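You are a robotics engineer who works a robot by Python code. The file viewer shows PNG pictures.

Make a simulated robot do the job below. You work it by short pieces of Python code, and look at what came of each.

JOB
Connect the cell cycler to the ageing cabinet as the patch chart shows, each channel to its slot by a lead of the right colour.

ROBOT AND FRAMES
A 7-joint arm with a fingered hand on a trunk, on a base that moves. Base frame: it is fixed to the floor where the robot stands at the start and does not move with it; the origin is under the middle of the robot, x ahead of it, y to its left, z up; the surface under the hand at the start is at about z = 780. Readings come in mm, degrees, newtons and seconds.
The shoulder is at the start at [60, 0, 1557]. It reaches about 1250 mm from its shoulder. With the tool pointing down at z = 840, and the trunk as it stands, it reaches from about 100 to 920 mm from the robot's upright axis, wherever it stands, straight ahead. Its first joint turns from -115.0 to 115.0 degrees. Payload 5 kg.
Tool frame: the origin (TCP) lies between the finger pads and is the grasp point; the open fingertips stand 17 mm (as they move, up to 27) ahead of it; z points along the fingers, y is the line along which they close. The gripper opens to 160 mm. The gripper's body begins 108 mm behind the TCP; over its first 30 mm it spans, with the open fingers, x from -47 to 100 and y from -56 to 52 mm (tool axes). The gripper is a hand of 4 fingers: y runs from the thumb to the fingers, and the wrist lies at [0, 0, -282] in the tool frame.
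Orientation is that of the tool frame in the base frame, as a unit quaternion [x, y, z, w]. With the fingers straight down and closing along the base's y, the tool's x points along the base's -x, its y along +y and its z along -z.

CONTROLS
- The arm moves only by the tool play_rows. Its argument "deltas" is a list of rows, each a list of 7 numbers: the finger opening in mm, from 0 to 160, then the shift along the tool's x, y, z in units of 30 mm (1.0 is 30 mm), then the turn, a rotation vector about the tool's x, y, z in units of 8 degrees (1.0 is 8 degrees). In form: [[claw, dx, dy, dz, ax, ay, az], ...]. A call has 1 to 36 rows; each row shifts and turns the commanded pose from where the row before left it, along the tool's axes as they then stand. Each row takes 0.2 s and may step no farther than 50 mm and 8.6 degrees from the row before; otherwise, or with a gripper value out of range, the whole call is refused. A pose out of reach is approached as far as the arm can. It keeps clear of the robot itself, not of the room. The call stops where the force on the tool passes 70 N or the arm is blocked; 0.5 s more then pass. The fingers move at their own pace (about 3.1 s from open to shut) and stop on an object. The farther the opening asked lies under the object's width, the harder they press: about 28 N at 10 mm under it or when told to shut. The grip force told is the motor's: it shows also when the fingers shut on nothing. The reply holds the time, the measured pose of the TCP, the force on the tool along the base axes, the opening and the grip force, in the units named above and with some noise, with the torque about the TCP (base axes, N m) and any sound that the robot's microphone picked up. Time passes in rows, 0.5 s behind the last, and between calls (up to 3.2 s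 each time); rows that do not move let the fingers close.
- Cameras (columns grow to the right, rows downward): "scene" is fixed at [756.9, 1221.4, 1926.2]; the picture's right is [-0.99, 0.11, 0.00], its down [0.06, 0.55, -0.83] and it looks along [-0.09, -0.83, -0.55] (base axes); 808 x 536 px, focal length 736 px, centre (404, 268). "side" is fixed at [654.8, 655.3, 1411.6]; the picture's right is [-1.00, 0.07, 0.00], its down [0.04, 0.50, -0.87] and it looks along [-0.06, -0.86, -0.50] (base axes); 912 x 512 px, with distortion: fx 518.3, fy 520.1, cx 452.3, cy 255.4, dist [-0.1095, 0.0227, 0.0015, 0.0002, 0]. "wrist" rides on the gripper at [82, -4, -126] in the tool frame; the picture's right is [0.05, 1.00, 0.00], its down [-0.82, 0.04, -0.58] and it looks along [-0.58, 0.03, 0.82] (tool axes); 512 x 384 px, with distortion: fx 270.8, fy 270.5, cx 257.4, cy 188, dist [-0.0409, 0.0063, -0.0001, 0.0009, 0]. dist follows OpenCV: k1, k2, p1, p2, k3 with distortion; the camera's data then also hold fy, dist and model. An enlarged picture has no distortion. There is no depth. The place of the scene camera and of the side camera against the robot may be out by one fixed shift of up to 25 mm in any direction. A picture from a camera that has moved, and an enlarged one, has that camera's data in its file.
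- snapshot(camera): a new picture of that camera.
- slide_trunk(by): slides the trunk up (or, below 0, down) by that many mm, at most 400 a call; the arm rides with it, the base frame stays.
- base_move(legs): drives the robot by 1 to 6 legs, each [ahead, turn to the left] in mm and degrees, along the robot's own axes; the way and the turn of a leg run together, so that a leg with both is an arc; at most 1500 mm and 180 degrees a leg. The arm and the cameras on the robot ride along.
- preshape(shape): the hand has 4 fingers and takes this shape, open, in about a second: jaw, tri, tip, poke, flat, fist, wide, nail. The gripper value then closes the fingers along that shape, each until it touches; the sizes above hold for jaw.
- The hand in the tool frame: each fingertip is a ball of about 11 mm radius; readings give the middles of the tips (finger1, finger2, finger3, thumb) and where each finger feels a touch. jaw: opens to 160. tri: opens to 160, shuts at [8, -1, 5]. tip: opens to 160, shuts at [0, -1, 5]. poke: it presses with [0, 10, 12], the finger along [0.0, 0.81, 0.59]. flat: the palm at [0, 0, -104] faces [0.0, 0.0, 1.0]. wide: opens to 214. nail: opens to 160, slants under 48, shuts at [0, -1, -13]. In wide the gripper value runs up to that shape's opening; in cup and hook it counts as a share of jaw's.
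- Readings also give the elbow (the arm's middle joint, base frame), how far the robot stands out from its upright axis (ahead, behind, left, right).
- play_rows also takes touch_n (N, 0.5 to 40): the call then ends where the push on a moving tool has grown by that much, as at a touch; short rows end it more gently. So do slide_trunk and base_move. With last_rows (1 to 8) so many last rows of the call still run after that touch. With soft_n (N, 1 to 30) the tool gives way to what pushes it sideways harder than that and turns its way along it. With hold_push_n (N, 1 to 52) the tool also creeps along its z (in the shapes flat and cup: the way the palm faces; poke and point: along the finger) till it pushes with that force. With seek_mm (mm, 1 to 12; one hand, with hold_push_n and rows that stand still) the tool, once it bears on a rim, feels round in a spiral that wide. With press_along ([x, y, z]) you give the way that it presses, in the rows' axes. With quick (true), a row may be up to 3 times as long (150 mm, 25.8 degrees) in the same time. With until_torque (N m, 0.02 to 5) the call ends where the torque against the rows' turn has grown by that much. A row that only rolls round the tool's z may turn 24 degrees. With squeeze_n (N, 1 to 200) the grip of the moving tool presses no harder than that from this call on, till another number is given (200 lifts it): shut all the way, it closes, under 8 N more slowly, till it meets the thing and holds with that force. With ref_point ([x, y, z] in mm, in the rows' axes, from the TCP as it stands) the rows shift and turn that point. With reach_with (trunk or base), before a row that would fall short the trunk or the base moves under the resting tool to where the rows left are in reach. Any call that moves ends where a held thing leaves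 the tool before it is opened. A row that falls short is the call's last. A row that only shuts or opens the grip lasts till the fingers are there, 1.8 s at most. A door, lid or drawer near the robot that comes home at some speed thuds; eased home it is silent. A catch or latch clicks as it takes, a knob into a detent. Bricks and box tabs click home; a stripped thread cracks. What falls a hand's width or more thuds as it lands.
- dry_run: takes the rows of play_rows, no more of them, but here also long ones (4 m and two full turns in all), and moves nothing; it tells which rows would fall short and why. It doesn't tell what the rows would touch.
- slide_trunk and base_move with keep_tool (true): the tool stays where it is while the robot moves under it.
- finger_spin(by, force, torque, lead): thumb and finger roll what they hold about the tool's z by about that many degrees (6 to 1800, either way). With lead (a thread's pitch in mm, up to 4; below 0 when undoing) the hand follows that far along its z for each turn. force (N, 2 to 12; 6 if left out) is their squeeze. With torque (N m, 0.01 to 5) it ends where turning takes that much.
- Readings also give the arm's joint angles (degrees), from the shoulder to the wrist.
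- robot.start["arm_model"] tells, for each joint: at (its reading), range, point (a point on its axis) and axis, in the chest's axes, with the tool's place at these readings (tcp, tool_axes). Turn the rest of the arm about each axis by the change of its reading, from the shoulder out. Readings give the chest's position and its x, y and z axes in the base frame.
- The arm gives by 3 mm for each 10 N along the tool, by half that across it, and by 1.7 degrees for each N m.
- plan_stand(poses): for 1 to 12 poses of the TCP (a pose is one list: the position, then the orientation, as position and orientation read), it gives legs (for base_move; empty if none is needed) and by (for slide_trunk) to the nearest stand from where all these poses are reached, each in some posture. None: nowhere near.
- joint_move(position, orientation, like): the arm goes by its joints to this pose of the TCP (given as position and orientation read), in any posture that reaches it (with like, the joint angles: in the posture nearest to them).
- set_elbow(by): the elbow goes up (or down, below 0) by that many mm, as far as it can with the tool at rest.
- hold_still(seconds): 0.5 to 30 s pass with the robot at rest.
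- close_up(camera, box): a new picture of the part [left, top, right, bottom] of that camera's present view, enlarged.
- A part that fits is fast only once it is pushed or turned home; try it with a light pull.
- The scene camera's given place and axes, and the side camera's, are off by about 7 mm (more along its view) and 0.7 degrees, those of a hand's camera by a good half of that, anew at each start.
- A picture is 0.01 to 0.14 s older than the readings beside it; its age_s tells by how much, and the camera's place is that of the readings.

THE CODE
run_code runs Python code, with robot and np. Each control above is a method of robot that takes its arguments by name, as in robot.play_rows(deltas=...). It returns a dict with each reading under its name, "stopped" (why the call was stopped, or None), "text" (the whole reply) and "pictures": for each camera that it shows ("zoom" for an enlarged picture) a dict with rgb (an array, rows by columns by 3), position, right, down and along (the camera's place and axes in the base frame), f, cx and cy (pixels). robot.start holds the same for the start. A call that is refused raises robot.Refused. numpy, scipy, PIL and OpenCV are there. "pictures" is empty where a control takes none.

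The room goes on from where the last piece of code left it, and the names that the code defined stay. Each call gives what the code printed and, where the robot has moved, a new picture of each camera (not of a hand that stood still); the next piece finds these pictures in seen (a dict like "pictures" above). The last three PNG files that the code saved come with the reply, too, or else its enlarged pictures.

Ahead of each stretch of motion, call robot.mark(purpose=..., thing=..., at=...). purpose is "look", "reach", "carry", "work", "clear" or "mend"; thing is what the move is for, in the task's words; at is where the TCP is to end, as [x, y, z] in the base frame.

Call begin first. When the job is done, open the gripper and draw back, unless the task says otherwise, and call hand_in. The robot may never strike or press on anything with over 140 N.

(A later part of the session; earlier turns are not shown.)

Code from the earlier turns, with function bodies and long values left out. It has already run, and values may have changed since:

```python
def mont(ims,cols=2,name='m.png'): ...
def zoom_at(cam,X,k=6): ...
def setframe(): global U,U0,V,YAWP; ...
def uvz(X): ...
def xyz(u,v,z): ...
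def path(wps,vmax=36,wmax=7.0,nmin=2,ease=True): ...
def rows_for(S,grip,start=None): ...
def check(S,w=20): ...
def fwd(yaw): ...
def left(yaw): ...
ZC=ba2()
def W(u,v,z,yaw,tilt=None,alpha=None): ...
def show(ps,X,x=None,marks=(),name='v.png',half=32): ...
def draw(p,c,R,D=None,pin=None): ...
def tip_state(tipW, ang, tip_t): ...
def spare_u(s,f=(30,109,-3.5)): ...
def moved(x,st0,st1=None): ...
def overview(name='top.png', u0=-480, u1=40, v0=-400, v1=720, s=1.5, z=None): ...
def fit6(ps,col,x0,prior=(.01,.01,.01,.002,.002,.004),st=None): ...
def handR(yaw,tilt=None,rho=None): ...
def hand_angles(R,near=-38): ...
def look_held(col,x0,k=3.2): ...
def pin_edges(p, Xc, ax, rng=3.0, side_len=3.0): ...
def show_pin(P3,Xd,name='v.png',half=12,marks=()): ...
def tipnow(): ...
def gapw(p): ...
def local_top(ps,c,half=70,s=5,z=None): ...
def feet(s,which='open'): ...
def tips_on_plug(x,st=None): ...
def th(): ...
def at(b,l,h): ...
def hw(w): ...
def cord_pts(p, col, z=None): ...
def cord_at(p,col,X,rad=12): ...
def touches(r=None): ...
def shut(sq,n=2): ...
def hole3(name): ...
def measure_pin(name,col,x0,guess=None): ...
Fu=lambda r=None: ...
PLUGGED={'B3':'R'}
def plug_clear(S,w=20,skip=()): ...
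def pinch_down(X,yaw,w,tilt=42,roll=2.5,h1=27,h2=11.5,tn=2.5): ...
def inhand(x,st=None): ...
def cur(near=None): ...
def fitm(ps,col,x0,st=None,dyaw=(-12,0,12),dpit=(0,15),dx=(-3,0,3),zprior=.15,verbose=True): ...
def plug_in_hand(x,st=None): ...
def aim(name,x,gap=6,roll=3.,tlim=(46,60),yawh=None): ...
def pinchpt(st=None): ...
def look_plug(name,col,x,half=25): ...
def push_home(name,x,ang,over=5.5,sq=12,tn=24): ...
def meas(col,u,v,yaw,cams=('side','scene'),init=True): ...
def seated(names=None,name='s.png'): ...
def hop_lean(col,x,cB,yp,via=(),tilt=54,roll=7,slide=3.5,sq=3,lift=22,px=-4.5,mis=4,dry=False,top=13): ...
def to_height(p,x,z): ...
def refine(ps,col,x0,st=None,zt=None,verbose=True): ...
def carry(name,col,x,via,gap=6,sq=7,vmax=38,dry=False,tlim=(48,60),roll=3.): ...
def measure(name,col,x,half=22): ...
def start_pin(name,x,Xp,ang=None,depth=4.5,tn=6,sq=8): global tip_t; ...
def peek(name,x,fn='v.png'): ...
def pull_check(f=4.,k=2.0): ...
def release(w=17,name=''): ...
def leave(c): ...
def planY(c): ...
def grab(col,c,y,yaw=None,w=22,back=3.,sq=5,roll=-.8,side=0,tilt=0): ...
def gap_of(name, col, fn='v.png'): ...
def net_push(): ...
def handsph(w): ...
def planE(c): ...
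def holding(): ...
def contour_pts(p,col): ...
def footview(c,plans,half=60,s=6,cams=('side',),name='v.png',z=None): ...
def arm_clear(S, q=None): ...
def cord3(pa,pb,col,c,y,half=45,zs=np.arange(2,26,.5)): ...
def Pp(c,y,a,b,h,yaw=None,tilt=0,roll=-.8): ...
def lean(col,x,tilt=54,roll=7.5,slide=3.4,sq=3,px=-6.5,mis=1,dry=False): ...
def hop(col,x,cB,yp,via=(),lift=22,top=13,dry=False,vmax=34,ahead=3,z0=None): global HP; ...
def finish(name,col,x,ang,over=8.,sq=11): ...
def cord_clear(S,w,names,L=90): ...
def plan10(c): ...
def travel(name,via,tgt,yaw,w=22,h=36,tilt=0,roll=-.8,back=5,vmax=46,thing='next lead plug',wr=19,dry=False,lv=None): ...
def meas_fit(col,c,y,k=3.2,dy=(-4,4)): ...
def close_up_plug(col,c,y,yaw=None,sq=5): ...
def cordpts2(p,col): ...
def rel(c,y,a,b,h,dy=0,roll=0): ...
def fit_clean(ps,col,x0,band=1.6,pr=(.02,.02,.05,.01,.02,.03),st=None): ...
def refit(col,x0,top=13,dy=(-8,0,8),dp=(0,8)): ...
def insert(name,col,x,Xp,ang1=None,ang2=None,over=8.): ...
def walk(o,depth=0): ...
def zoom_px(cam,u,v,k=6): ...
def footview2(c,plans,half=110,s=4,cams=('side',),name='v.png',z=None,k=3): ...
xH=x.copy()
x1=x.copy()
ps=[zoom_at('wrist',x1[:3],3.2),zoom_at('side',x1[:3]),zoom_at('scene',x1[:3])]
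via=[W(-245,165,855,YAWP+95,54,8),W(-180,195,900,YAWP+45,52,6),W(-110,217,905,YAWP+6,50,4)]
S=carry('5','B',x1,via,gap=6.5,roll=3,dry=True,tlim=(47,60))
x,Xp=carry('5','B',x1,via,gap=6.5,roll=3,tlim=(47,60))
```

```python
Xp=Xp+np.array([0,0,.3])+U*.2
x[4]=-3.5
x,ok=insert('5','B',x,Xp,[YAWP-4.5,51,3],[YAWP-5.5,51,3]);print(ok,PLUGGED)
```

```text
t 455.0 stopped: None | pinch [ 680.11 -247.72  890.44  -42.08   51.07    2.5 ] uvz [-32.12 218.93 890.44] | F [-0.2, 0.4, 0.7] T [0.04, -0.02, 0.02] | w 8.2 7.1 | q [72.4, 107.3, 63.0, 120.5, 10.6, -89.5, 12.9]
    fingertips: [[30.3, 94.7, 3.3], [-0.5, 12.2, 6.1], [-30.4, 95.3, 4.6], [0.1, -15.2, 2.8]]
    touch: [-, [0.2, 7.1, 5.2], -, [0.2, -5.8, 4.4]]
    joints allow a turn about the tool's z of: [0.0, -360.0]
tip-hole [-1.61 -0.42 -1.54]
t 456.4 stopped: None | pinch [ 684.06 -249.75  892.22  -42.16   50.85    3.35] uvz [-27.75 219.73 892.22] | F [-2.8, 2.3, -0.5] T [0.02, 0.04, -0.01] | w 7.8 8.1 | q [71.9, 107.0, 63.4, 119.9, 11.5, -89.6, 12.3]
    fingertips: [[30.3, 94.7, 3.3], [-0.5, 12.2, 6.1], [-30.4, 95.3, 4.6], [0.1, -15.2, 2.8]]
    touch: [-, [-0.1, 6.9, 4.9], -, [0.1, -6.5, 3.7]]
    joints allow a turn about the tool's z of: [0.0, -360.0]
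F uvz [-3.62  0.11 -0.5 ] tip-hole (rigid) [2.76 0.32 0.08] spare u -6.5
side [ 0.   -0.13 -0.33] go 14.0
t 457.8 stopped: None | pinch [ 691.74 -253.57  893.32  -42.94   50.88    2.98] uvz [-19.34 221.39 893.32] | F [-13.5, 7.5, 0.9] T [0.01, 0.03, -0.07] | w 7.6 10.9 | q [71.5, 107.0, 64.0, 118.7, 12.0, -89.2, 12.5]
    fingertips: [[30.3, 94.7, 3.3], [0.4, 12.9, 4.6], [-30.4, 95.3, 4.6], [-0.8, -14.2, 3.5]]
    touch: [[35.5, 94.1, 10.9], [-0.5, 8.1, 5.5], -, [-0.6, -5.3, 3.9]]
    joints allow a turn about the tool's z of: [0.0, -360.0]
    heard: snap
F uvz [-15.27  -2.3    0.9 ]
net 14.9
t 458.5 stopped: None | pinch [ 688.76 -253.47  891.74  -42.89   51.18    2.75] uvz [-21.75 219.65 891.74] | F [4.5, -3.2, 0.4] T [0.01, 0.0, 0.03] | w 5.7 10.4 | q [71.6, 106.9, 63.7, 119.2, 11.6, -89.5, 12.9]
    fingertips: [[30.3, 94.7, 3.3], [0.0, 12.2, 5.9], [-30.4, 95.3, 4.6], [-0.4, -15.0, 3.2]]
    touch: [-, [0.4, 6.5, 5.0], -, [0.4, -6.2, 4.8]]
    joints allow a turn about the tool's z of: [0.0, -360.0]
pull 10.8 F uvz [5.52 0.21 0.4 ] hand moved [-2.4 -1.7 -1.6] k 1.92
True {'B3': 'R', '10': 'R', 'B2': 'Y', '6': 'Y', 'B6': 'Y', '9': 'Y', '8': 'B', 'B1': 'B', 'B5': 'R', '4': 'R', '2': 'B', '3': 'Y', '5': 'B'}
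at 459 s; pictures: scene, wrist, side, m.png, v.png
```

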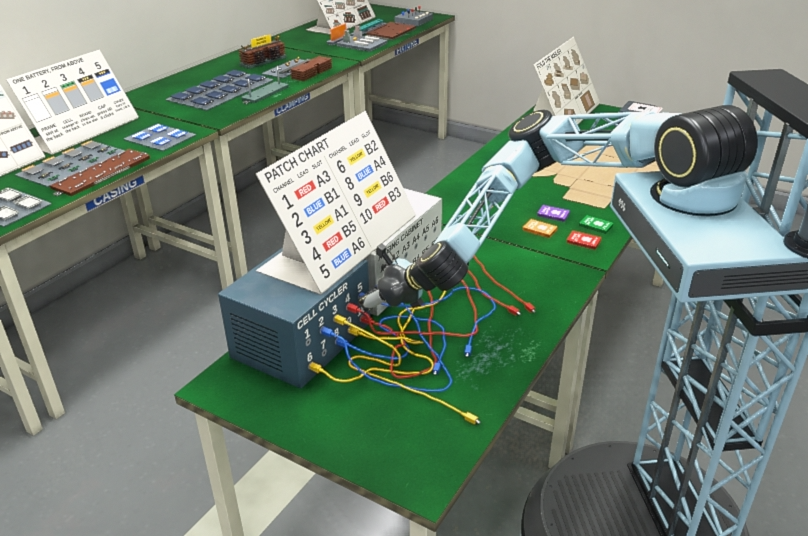

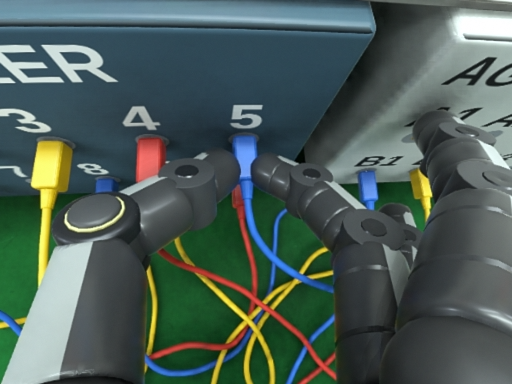

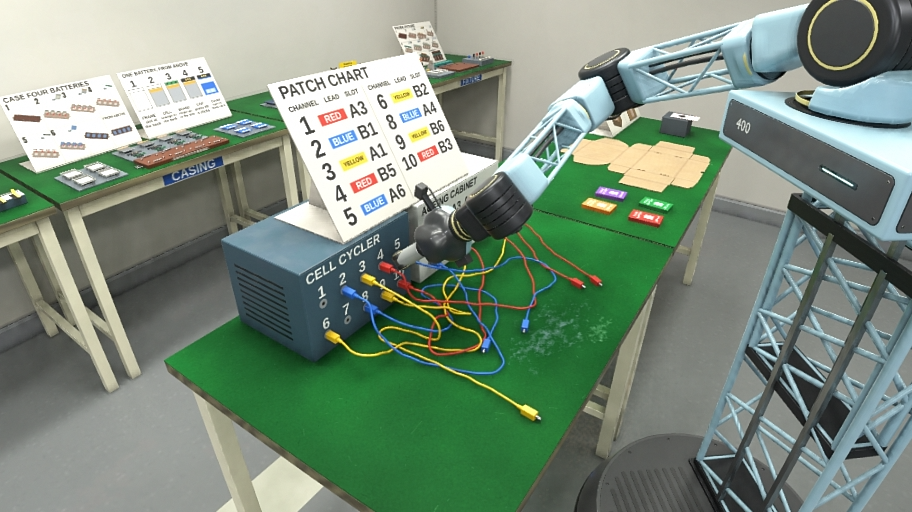

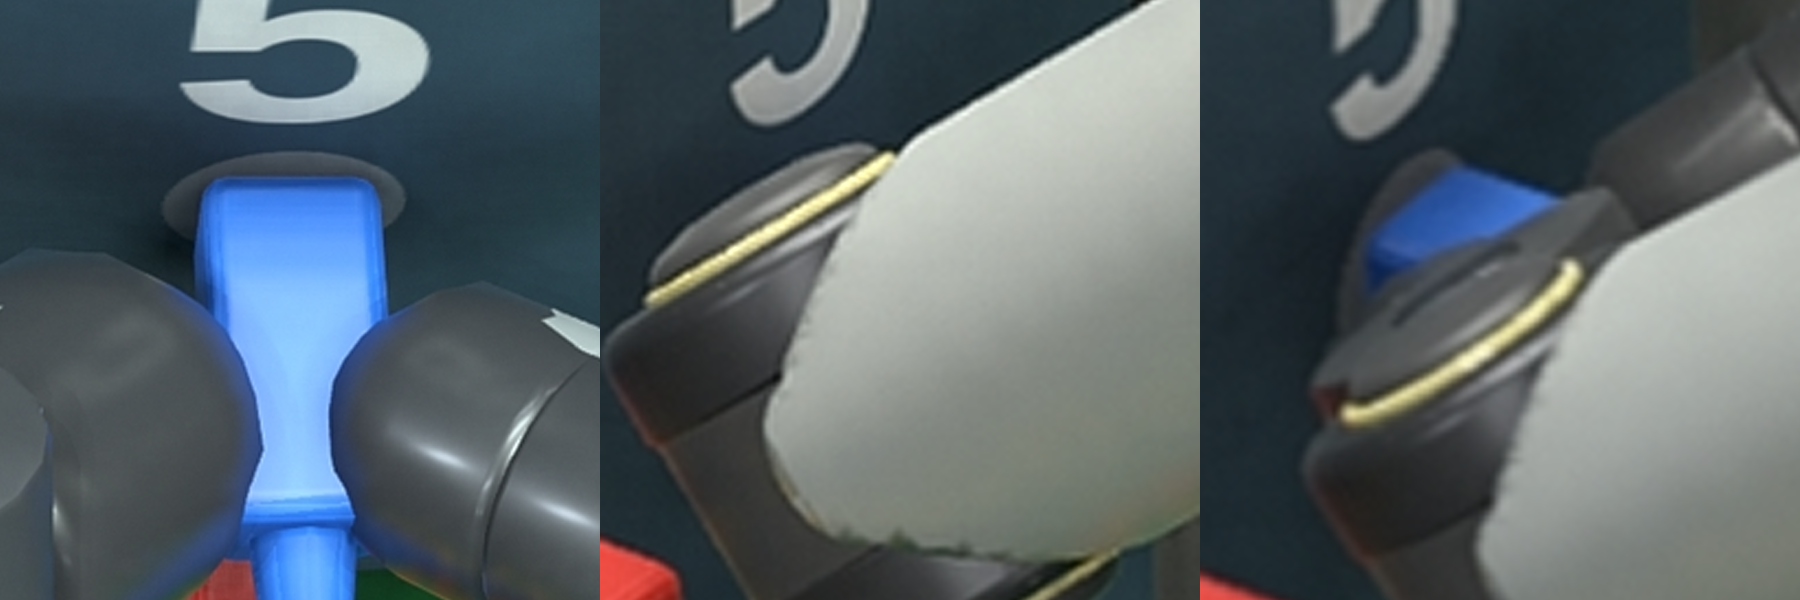

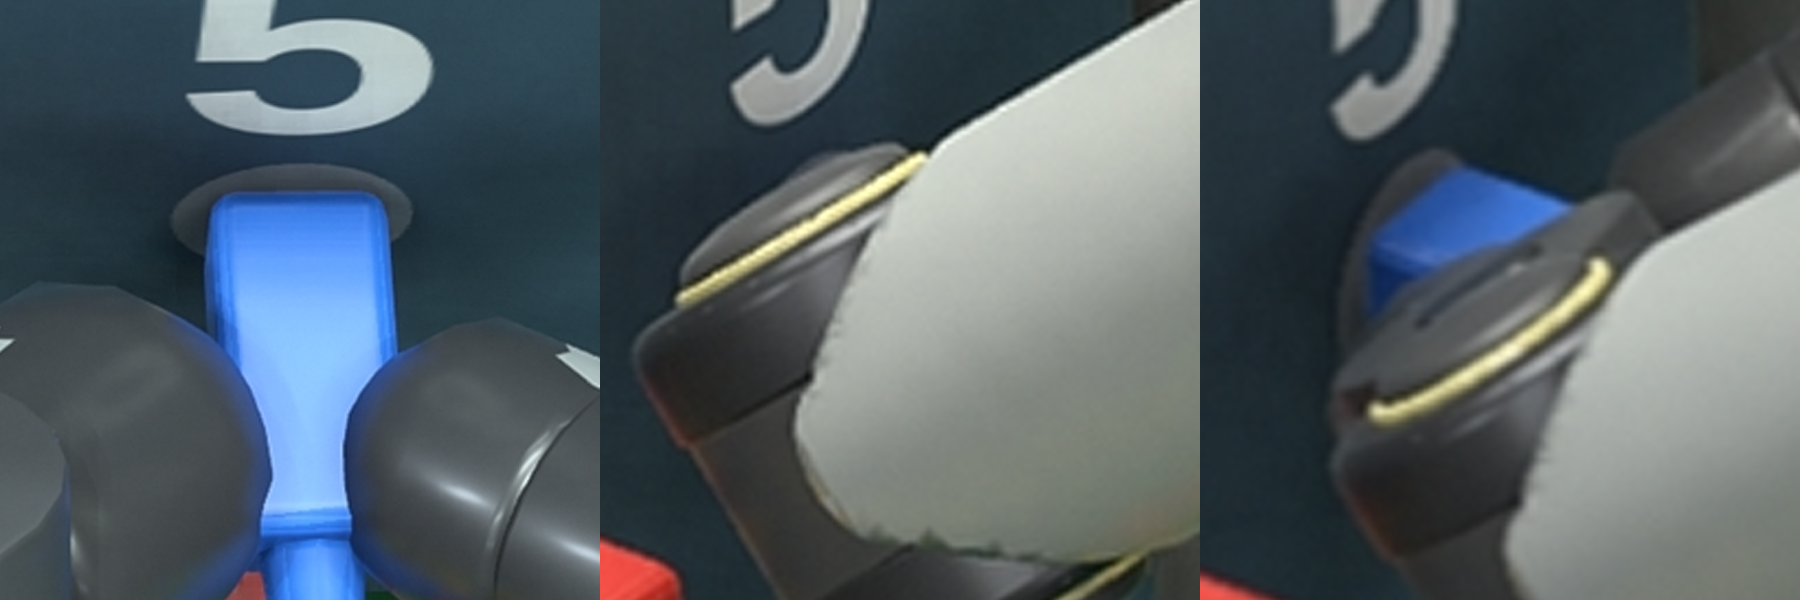

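```python
overview()
cY2b,yY2b,i1=meas('Y',-375,357,176,init=False)
cB3b,yB3b,i2=meas('B',-266.7,159,108,init=False)
mont(i1+i2,4,'m.png')
mont([zoom_at('side',xyz(-190,320,ZC),4.5)['rgb'],zoom_at('side',xyz(-200,20,ZC),5)['rgb']],2,'v.png')
```

```text
plug [492.91  73.9  787.08] 135.7 res 0.1 uvz [-376.72  359.41  787.08]
   rel yaw 173.3
plug [ 457.46 -151.62  787.08] 72.2 res 0.09 uvz [-267.14  159.14  787.08]
   rel yaw 109.8
at 459 s; pictures: top.png, m.png, v.png
```

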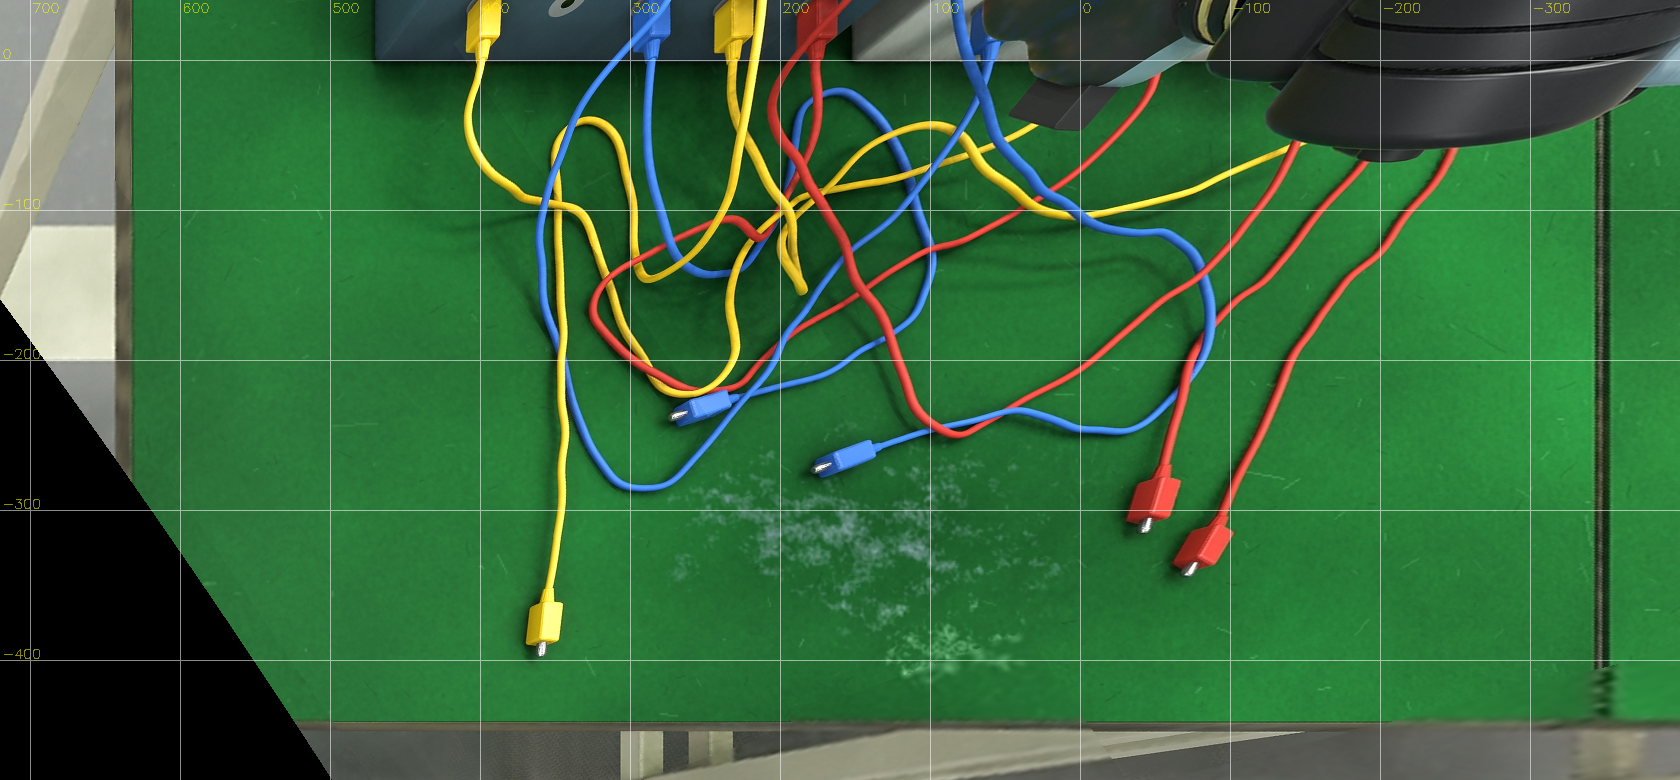

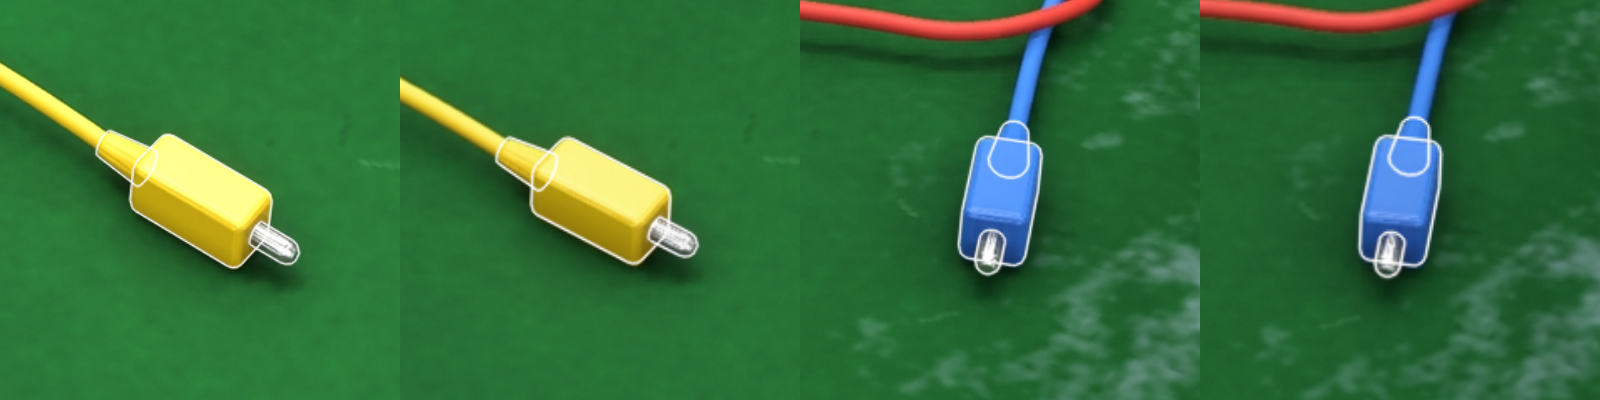

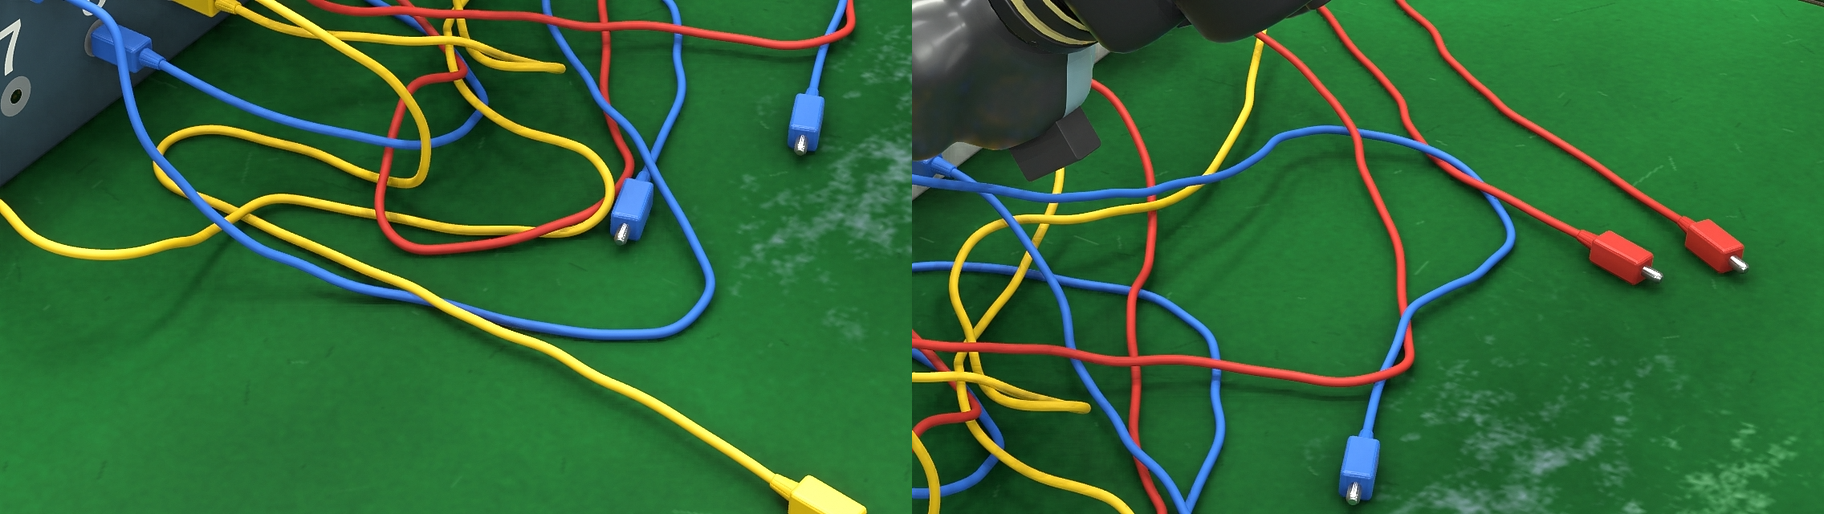

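```python
print([j['range'] for j in robot.start['arm_model']['joints']] if 'joints' in robot.start['arm_model'] else robot.start['arm_model'])
def chain(yoff):
    c=cur();yY=yY2b+yoff;ys=YAWP+272+yoff;ye=YAWP+356+yoff
    sg=1 if yoff==0 else -1
    wp=[c,leave(c),W(-150,250,950,YAWP+sg*35,30,2),W(-300,330,900,YAWP+sg*130,5,0),Pp(cY2b,yY,-5,0,36),Pp(cY2b,yY,-5,0,12),
        W(-335,260,830,YAWP+225+yoff,0,0),W(-267,162,806,ys,0,0),W(-267,162,803,ys,54,7.5),W(-240,135,860,ys+20,54,7),W(-130,110,905,ye-8,52,4),W(-34,108.6,893,ye,50,3)]
    S=np.vstack([path(wp[:5],vmax=140,wmax=24,ease=False),wp[5],path(wp[5:8],vmax=140,wmax=24,ease=False),path(wp[7:9],vmax=140,wmax=20,ease=False),path(wp[8:],vmax=140,wmax=20,ease=False)])
    return S
for yoff in (-360,0):
    S=chain(yoff);print(len(S),check(S));print(robot.dry_run(deltas=rows_for(S,20))['text'][:700])
```

```text
{'at': [86.54, 56.11, 26.92, 94.13, -36.79, 38.89, -130.55], 'range': [[-112.0, 112.0], [-18.0, 155.0], [-147.0, 147.0], [2.0, 147.0], [-164.0, 164.0], [-115.0, 115.0], [-172.0, 172.0]], 'point': [[60.0, 0.3, -99.9], [60.0, 0.4, 0.1], [67.5, -123.7, 83.6], [105.7, -433.5, 246.6], [179.7, -530.8, 153.5], [329.2, -658.8, -90.4], [329.2, -658.8, -160.4]], 'axis': [[0.0, -0.0002, -1.0], [0.9982, 0.0603, 0.0], [0.05, -0.8285, 0.5578], [0.8748, 0.3058, 0.3757], [0.477, -0.4083, -0.7783], [0.6499, 0.76, -0.0004], [-0.0002, -0.0003, -1.0]], 'slides': [False, False, False, False, False, False, False], 'tcp': [329.1, -658.9, -372.1], 'tool_axes': [[-1.0, -0.0002, 0.0002], [-0.0002, 1.0, -0.0003], [-0.0002, -0.0003, -1.0]]}
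23 [11.22 49.27 -0.56]
would fall short: row 18, 19 (row 18: the arm would meet the robot's body; short by 2.0 mm and 12.0 degrees; another posture of the arm reaches the last pose; with reach_with the robot looks for a place from which the rows are in reach)
fingertips at the last pose, as now bent (base frame): [[562.0, -415.0, 924.0], [603.0, -343.0, 895.0], [532.0, -392.0, 877.0], [619.0, -321.0, 895.0]]
23 [11.22 49.27 -0.56]
every row is in reach
fingertips at the last pose, as now bent (base frame): [[562.0, -415.0, 924.0], [603.0, -342.0, 895.0], [532.0, -392.0, 877.0], [619.0, -321.0, 895.0]]
at 459 s; pictures: scene, wrist, side
```

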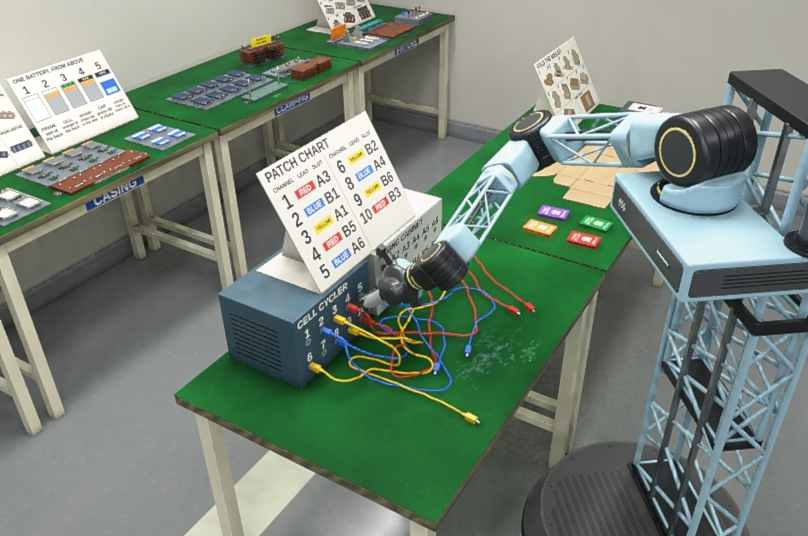

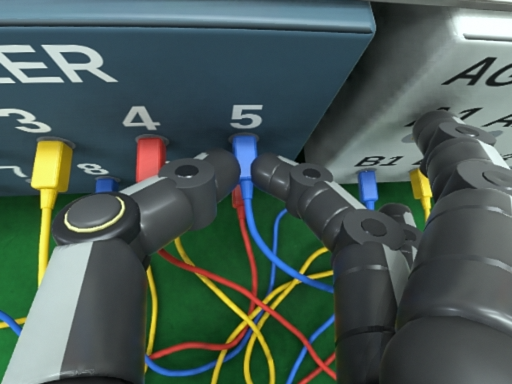

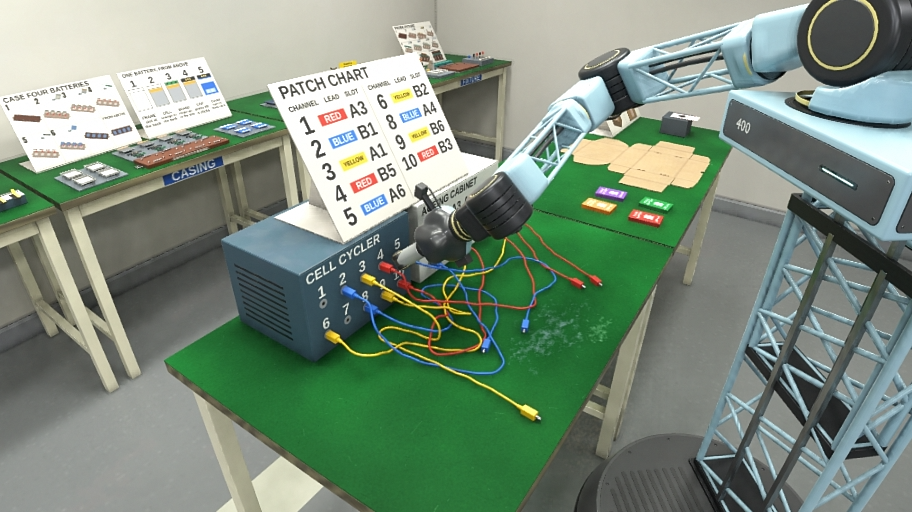

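```python
def chain(yoff,ysr,sup=(-267,162),upto=None):
    c=cur();yY=yY2b+yoff;ys=YAWP+ysr+yoff;ye=YAWP+356+yoff
    sg=1 if yoff==0 else -1
    wp=[c,leave(c),W(-150,250,950,YAWP+sg*35,30,2),W(-300,330,900,YAWP+sg*130,5,0),Pp(cY2b,yY,-5,0,36),Pp(cY2b,yY,-5,0,12),
        W(-335,260,830,YAWP+225+yoff,0,0),W(*sup,806,ys,0,0),W(*sup,803,ys,54,7.5),W(-240,135,860,(ys*2+ye)/3,54,7),W(-130,110,905,ye-8,52,4),W(-34,108.6,893,ye,50,3)]
    S=np.vstack([path(wp[:5],vmax=140,wmax=18,ease=False),wp[5],path(wp[5:8],vmax=140,wmax=20,ease=False),path(wp[7:9],vmax=140,wmax=12,ease=False),path(wp[8:],vmax=140,wmax=14,ease=False)])
    return S
for ysr in (268,280,295,312):
    S=chain(-360,ysr);t=robot.dry_run(deltas=rows_for(S,20))['text'];print(ysr,len(S),t.split('\n')[0][:260])
    import re
    m=re.search(r'row (\d+)',t)
    if m: print('   ',S[int(m.group(1))-1][3:]-[YAWP,0,0],uvz(S[int(m.group(1))-1][:3]))
S=chain(-360,295);print(np.c_[arm_clear(S).round(),S[:,3]-YAWP,S[:,4]].round())
```

```text
268 29 would fall short: row 21, 22, 23, 24 (row 21: the arm would meet the robot's body; short by 1.0 mm and 3.0 degrees; another posture of the arm reaches the last pose; with reach_with the robot looks for a place from which the rows are in reach)
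    [-92.   43.2   6. ] [-267.   162.   803.6]
280 29 would fall short: row 23, 24 (row 23: the arm would meet the robot's body; short by 1.0 mm and 8.0 degrees; another posture of the arm reaches the last pose; with reach_with the robot looks for a place from which the rows are in reach)
    [-80.   54.    7.5] [-267.  162.  803.]
295 29 every row is in reach
312 28 would fall short: row 26, 27, 28 (row 26: the arm would meet the robot's body; short by 49.0 mm and 11.0 degrees; another posture of the arm reaches the last pose; with reach_with the robot looks for a place from which the rows are in reach)
    [-24.94  53.61   6.08] [-210.09  122.06  883.48]
[[  69.  120.   59.  111.   11.  -93.   21.  -15.   43.]
 [  68.  126.   69.  110.   21. -103.   26.  -30.   33.]
 [  66.  133.   77.  108.   26. -110.   35.  -46.   25.]
 [  66.  140.   84.  107.   28. -115.   46.  -63.   20.]
 [  67.  144.   87.  107.   31. -115.   62.  -80.   15.]
 [  69.  150.   90.  107.   29. -115.   75.  -98.   10.]
 [  73.  155.   89.  109.   26. -113.   90. -115.    7.]
 [  77.  155.   82.  110.   27. -109.  110. -133.    5.]
 [  81.  155.   75.  111.   26. -105.  130. -151.    3.]
 [  84.  155.   68.  110.   24. -100.  150. -169.    1.]
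 [  85.  155.   64.  108.   22.  -97.  171. -187.    0.]
 [  84.  155.   63.  105.   22.  -94.  171. -187.    0.]
 [  85.  147.   60.  110.   28.  -91.  158. -169.    0.]
 [  84.  139.   57.  113.   33.  -88.  144. -152.    0.]
 [  83.  132.   56.  114.   38.  -83.  129. -135.    0.]
 [  82.  126.   54.  113.   42.  -78.  114. -117.    0.]
 [  80.  120.   51.  113.   45.  -72.   98. -100.    0.]
 [  78.  115.   48.  111.   48.  -66.   82.  -82.    0.]
 [  75.  110.   45.  109.   51.  -59.   66.  -65.    0.]
 [  68.  111.   45.  108.   48.  -70.   73.  -65.   11.]
 [  61.  113.   46.  105.   49.  -80.   78.  -65.   22.]
 [  54.  115.   46.  100.   50.  -89.   80.  -65.   32.]
 [  46.  117.   46.   94.   52.  -97.   82.  -65.   43.]
 [  40.  120.   45.   87.   54. -105.   82.  -65.   54.]
 [  41.  114.   39.   98.   49. -104.   80.  -52.   54.]
 [  41.  108.   33.  107.   41. -102.   79.  -40.   54.]
 [  41.  102.   27.  113.   32.  -97.   76.  -27.   53.]
 [  42.   95.   21.  115.   21.  -87.   73.  -15.   52.]
 [  44.   90.   16.  106.   12.  -68.   69.   -4.   50.]]
at 459 s; pictures: scene, wrist, side
```

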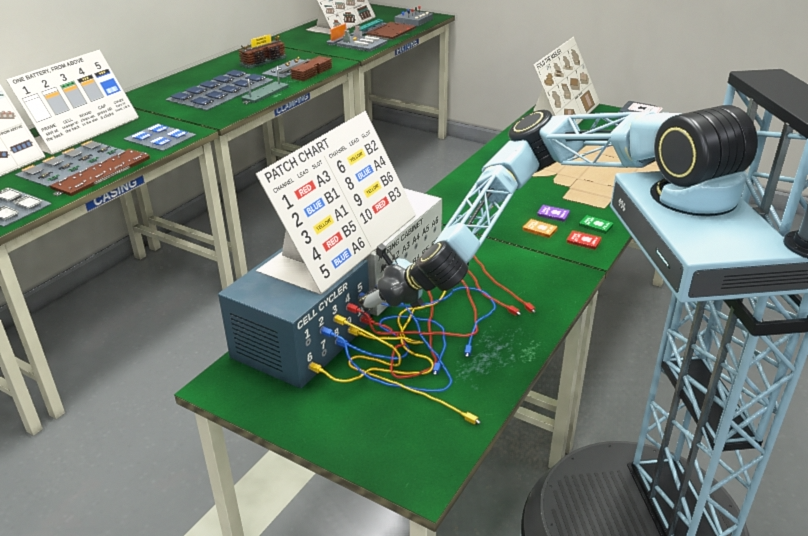

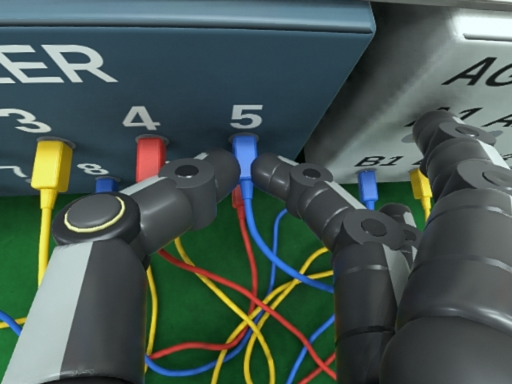

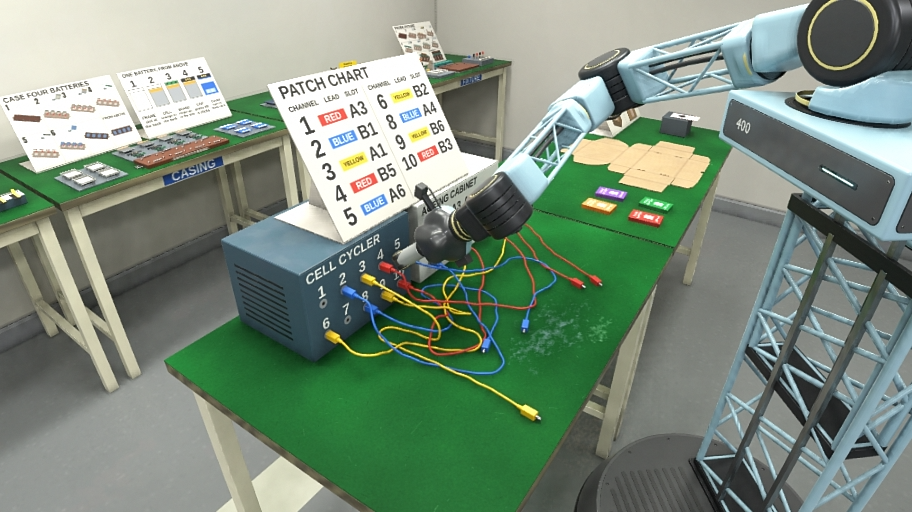

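```python
for ysr in (268,280,290,300,312):
    S=chain(0,ysr);t=robot.dry_run(deltas=rows_for(S,20))['text'];print(ysr,len(S),t.split('\n')[0][:260])
    m=re.search(r'row (\d+)',t)
    if m: print('   ',S[int(m.group(1))-1][3:]-[YAWP,0,0],uvz(S[int(m.group(1))-1][:3]))
S=chain(0,285);print(np.c_[arm_clear(S).round(),S[:,3]-YAWP,S[:,4]].round())
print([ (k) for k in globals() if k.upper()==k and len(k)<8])
```

```text
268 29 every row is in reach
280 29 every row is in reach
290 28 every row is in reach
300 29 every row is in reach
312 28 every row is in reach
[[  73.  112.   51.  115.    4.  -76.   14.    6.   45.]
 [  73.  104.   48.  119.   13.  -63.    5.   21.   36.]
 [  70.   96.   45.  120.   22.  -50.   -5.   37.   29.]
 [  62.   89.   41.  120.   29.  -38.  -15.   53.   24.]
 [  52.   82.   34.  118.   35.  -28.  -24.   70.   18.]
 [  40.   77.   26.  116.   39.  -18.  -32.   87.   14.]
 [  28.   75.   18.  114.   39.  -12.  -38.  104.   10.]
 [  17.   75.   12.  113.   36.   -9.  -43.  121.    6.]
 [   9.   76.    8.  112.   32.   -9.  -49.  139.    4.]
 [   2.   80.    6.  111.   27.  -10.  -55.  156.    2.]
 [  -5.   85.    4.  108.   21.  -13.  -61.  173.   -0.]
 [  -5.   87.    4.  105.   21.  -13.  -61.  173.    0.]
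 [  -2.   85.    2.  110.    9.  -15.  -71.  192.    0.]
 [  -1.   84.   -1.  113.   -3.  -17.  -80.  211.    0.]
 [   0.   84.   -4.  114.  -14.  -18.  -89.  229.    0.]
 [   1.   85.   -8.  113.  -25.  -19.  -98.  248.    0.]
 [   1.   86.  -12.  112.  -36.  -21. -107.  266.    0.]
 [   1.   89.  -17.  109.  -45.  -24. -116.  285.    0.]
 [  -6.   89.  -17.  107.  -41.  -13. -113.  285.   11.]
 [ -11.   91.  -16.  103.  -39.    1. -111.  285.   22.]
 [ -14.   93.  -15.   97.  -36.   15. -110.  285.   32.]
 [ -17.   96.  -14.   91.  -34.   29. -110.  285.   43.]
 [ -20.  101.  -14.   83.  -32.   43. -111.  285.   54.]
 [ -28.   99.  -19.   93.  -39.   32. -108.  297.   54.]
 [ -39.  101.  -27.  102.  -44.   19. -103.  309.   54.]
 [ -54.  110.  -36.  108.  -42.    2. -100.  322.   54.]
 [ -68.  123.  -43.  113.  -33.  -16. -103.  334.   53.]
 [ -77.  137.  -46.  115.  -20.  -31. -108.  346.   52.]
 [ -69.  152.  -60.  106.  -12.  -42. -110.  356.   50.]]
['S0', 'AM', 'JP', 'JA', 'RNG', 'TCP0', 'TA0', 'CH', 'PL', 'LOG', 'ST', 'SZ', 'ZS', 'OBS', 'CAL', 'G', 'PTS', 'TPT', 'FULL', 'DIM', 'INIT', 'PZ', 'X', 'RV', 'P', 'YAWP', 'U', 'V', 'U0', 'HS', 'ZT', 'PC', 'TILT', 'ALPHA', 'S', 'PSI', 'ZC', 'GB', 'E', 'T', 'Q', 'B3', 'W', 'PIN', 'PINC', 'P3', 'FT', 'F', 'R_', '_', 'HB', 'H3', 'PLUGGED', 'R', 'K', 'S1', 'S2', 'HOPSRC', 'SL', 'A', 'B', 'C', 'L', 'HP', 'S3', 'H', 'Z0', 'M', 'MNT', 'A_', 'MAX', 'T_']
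at 459 s; pictures: scene, wrist, side
```

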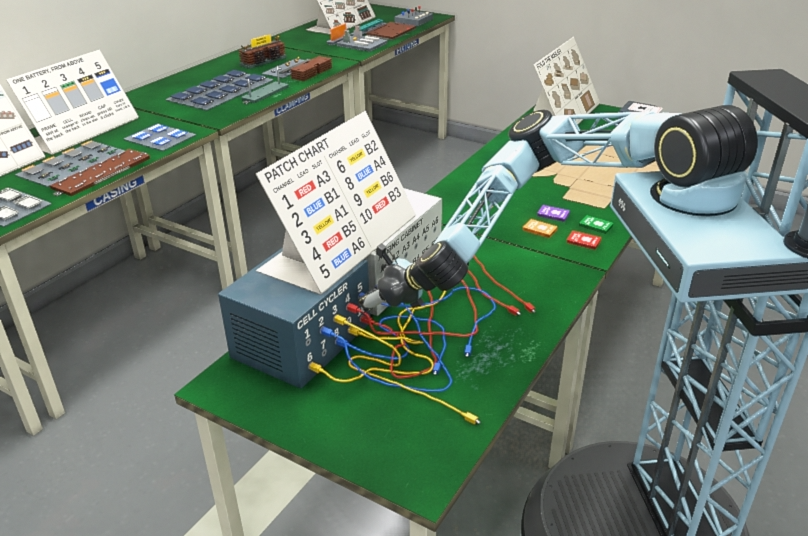

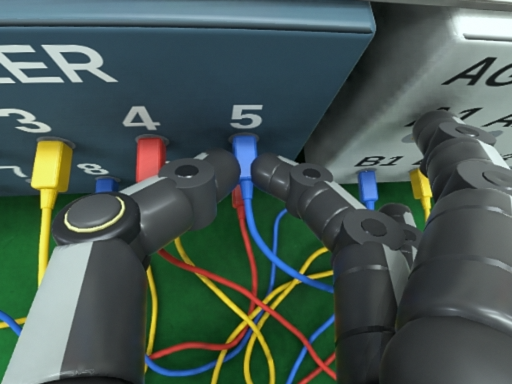

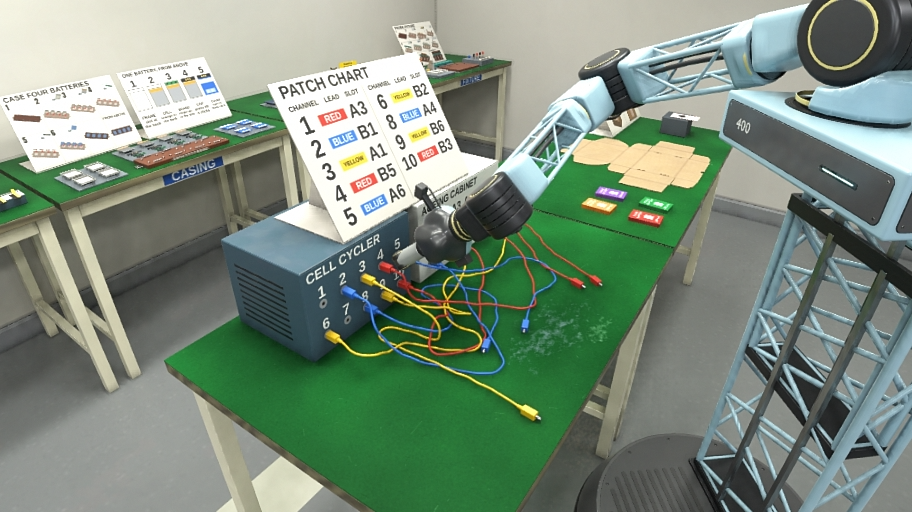

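```python
via=[W(-125,235,950,YAWP+22,36,2),W(-270,320,910,YAWP+110,10,0),W(-360,355,850,YAWP+165,1,-.8)]
S=travel('5',via,cY2b,yY2b,w=22,back=6,h=36,wr=18,dry=True)
print(cord_clear(S,19,['2','4','3']))
r=travel('5',via,cY2b,yY2b,w=22,back=6,h=36,wr=18,thing='yellow lead plug for slot A1')
if r is not None:
    seated(['5','4','10'])
    xx,p=meas_fit('Y',cY2b,yY2b);show([p,zoom_at('side',cY2b),zoom_at('scene',cY2b)],cY2b,xx,half=45);tips_on_plug(xx)
```

```text
27 [14.33 42.13 23.39] plugged [ 34.  55.  69.  80.  91. 102.  98.  88.  80.  78.  78.  75.  80.  79.  86.  93. 105. 119. 136. 158. 184. 212. 236. 260. 276. 279.]
every row is in reach
fingertips at the last pose, as now bent (base frame): [[542.0, 160.0, 818.0], [505.0, 80.0, 817.0], [585.0, 118.0, 817.0], [486.0, 60.0, 820.0]]
[ 19.  38.  50.  60.  69.  77.  85.  88.  88.  76.  67.  63.  64.  58.  58.  65.  70.  80.  95. 107. 124. 145. 168. 192. 216. 230. 231.]
27 [14.33 42.13 23.39] plugged [ 34.  55.  69.  80.  91. 102.  98.  88.  80.  78.  78.  75.  80.  79.  86.  93. 105. 119. 136. 158. 184. 212. 236. 260. 276. 279.]
t 460.2 stopped: None | pinch [ 688.75 -253.78  891.44  -42.95   51.12    2.88] uvz [-21.58 219.4  891.44] | F [-0.2, -0.6, -0.1] T [0.02, 0.0, 0.01] | w 18.3 0.1 | q [71.6, 106.9, 63.7, 119.1, 11.8, -89.4, 12.8]
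    fingertips: [[29.7, 122.6, -11.3], [0.1, 19.4, 6.3], [-30.1, 121.3, -11.7], [0.1, -22.6, 4.9]]
    joints allow a turn about the tool's z of: [0.0, -360.0]
t 466.1 stopped: None | pinch [499.44  68.83 818.9  135.59  -0.03  -0.98] uvz [-368.45  359.38  818.9 ] | F [0.0, 1.0, -0.3] T [0.02, 0.01, -0.02] | w 22.0 0.1 | q [36.1, 80.4, 46.0, 125.5, 70.5, -49.8, -133.0]
    fingertips: [[29.5, 118.0, -9.7], [0.1, 20.9, 6.3], [-30.1, 125.2, -15.5], [-0.4, -24.1, 3.7]]
    joints allow a turn about the tool's z of: [170.0, -240.0]
fit6 [-13.13 219.87 890.44] above flat 103.4 yaw,pitch,roll [0.67 1.36 0.47] [326, 281] 0.114
    5 centre - hole [-13.1   0.   -0. ]
fit6 [-12.82 271.55 890.17] above flat 103.1 yaw,pitch,roll [ 1.64  1.58 -0.14] [341, 290] 0.101
    4 centre - hole [-12.8  -0.4  -0.3]
fit6 [-13.31 219.8  822.55] above flat 35.5 yaw,pitch,roll [1.04 1.45 1.98] [295, 243] 0.055
    10 centre - hole [-13.3  -0.1   0.1]
refined [-374.95  358.65  787.08] above flat 0.0 yaw,pitch,roll [172.9   1.1  -0.3] pin score 1.0
finger, thumb in plug frame [ -5.56 -22.56  30.36] [-6.24 22.37 33.97] mid [-5.9  -0.1  32.17]
at 466 s; pictures: scene, wrist, side, s.png, v.png
```

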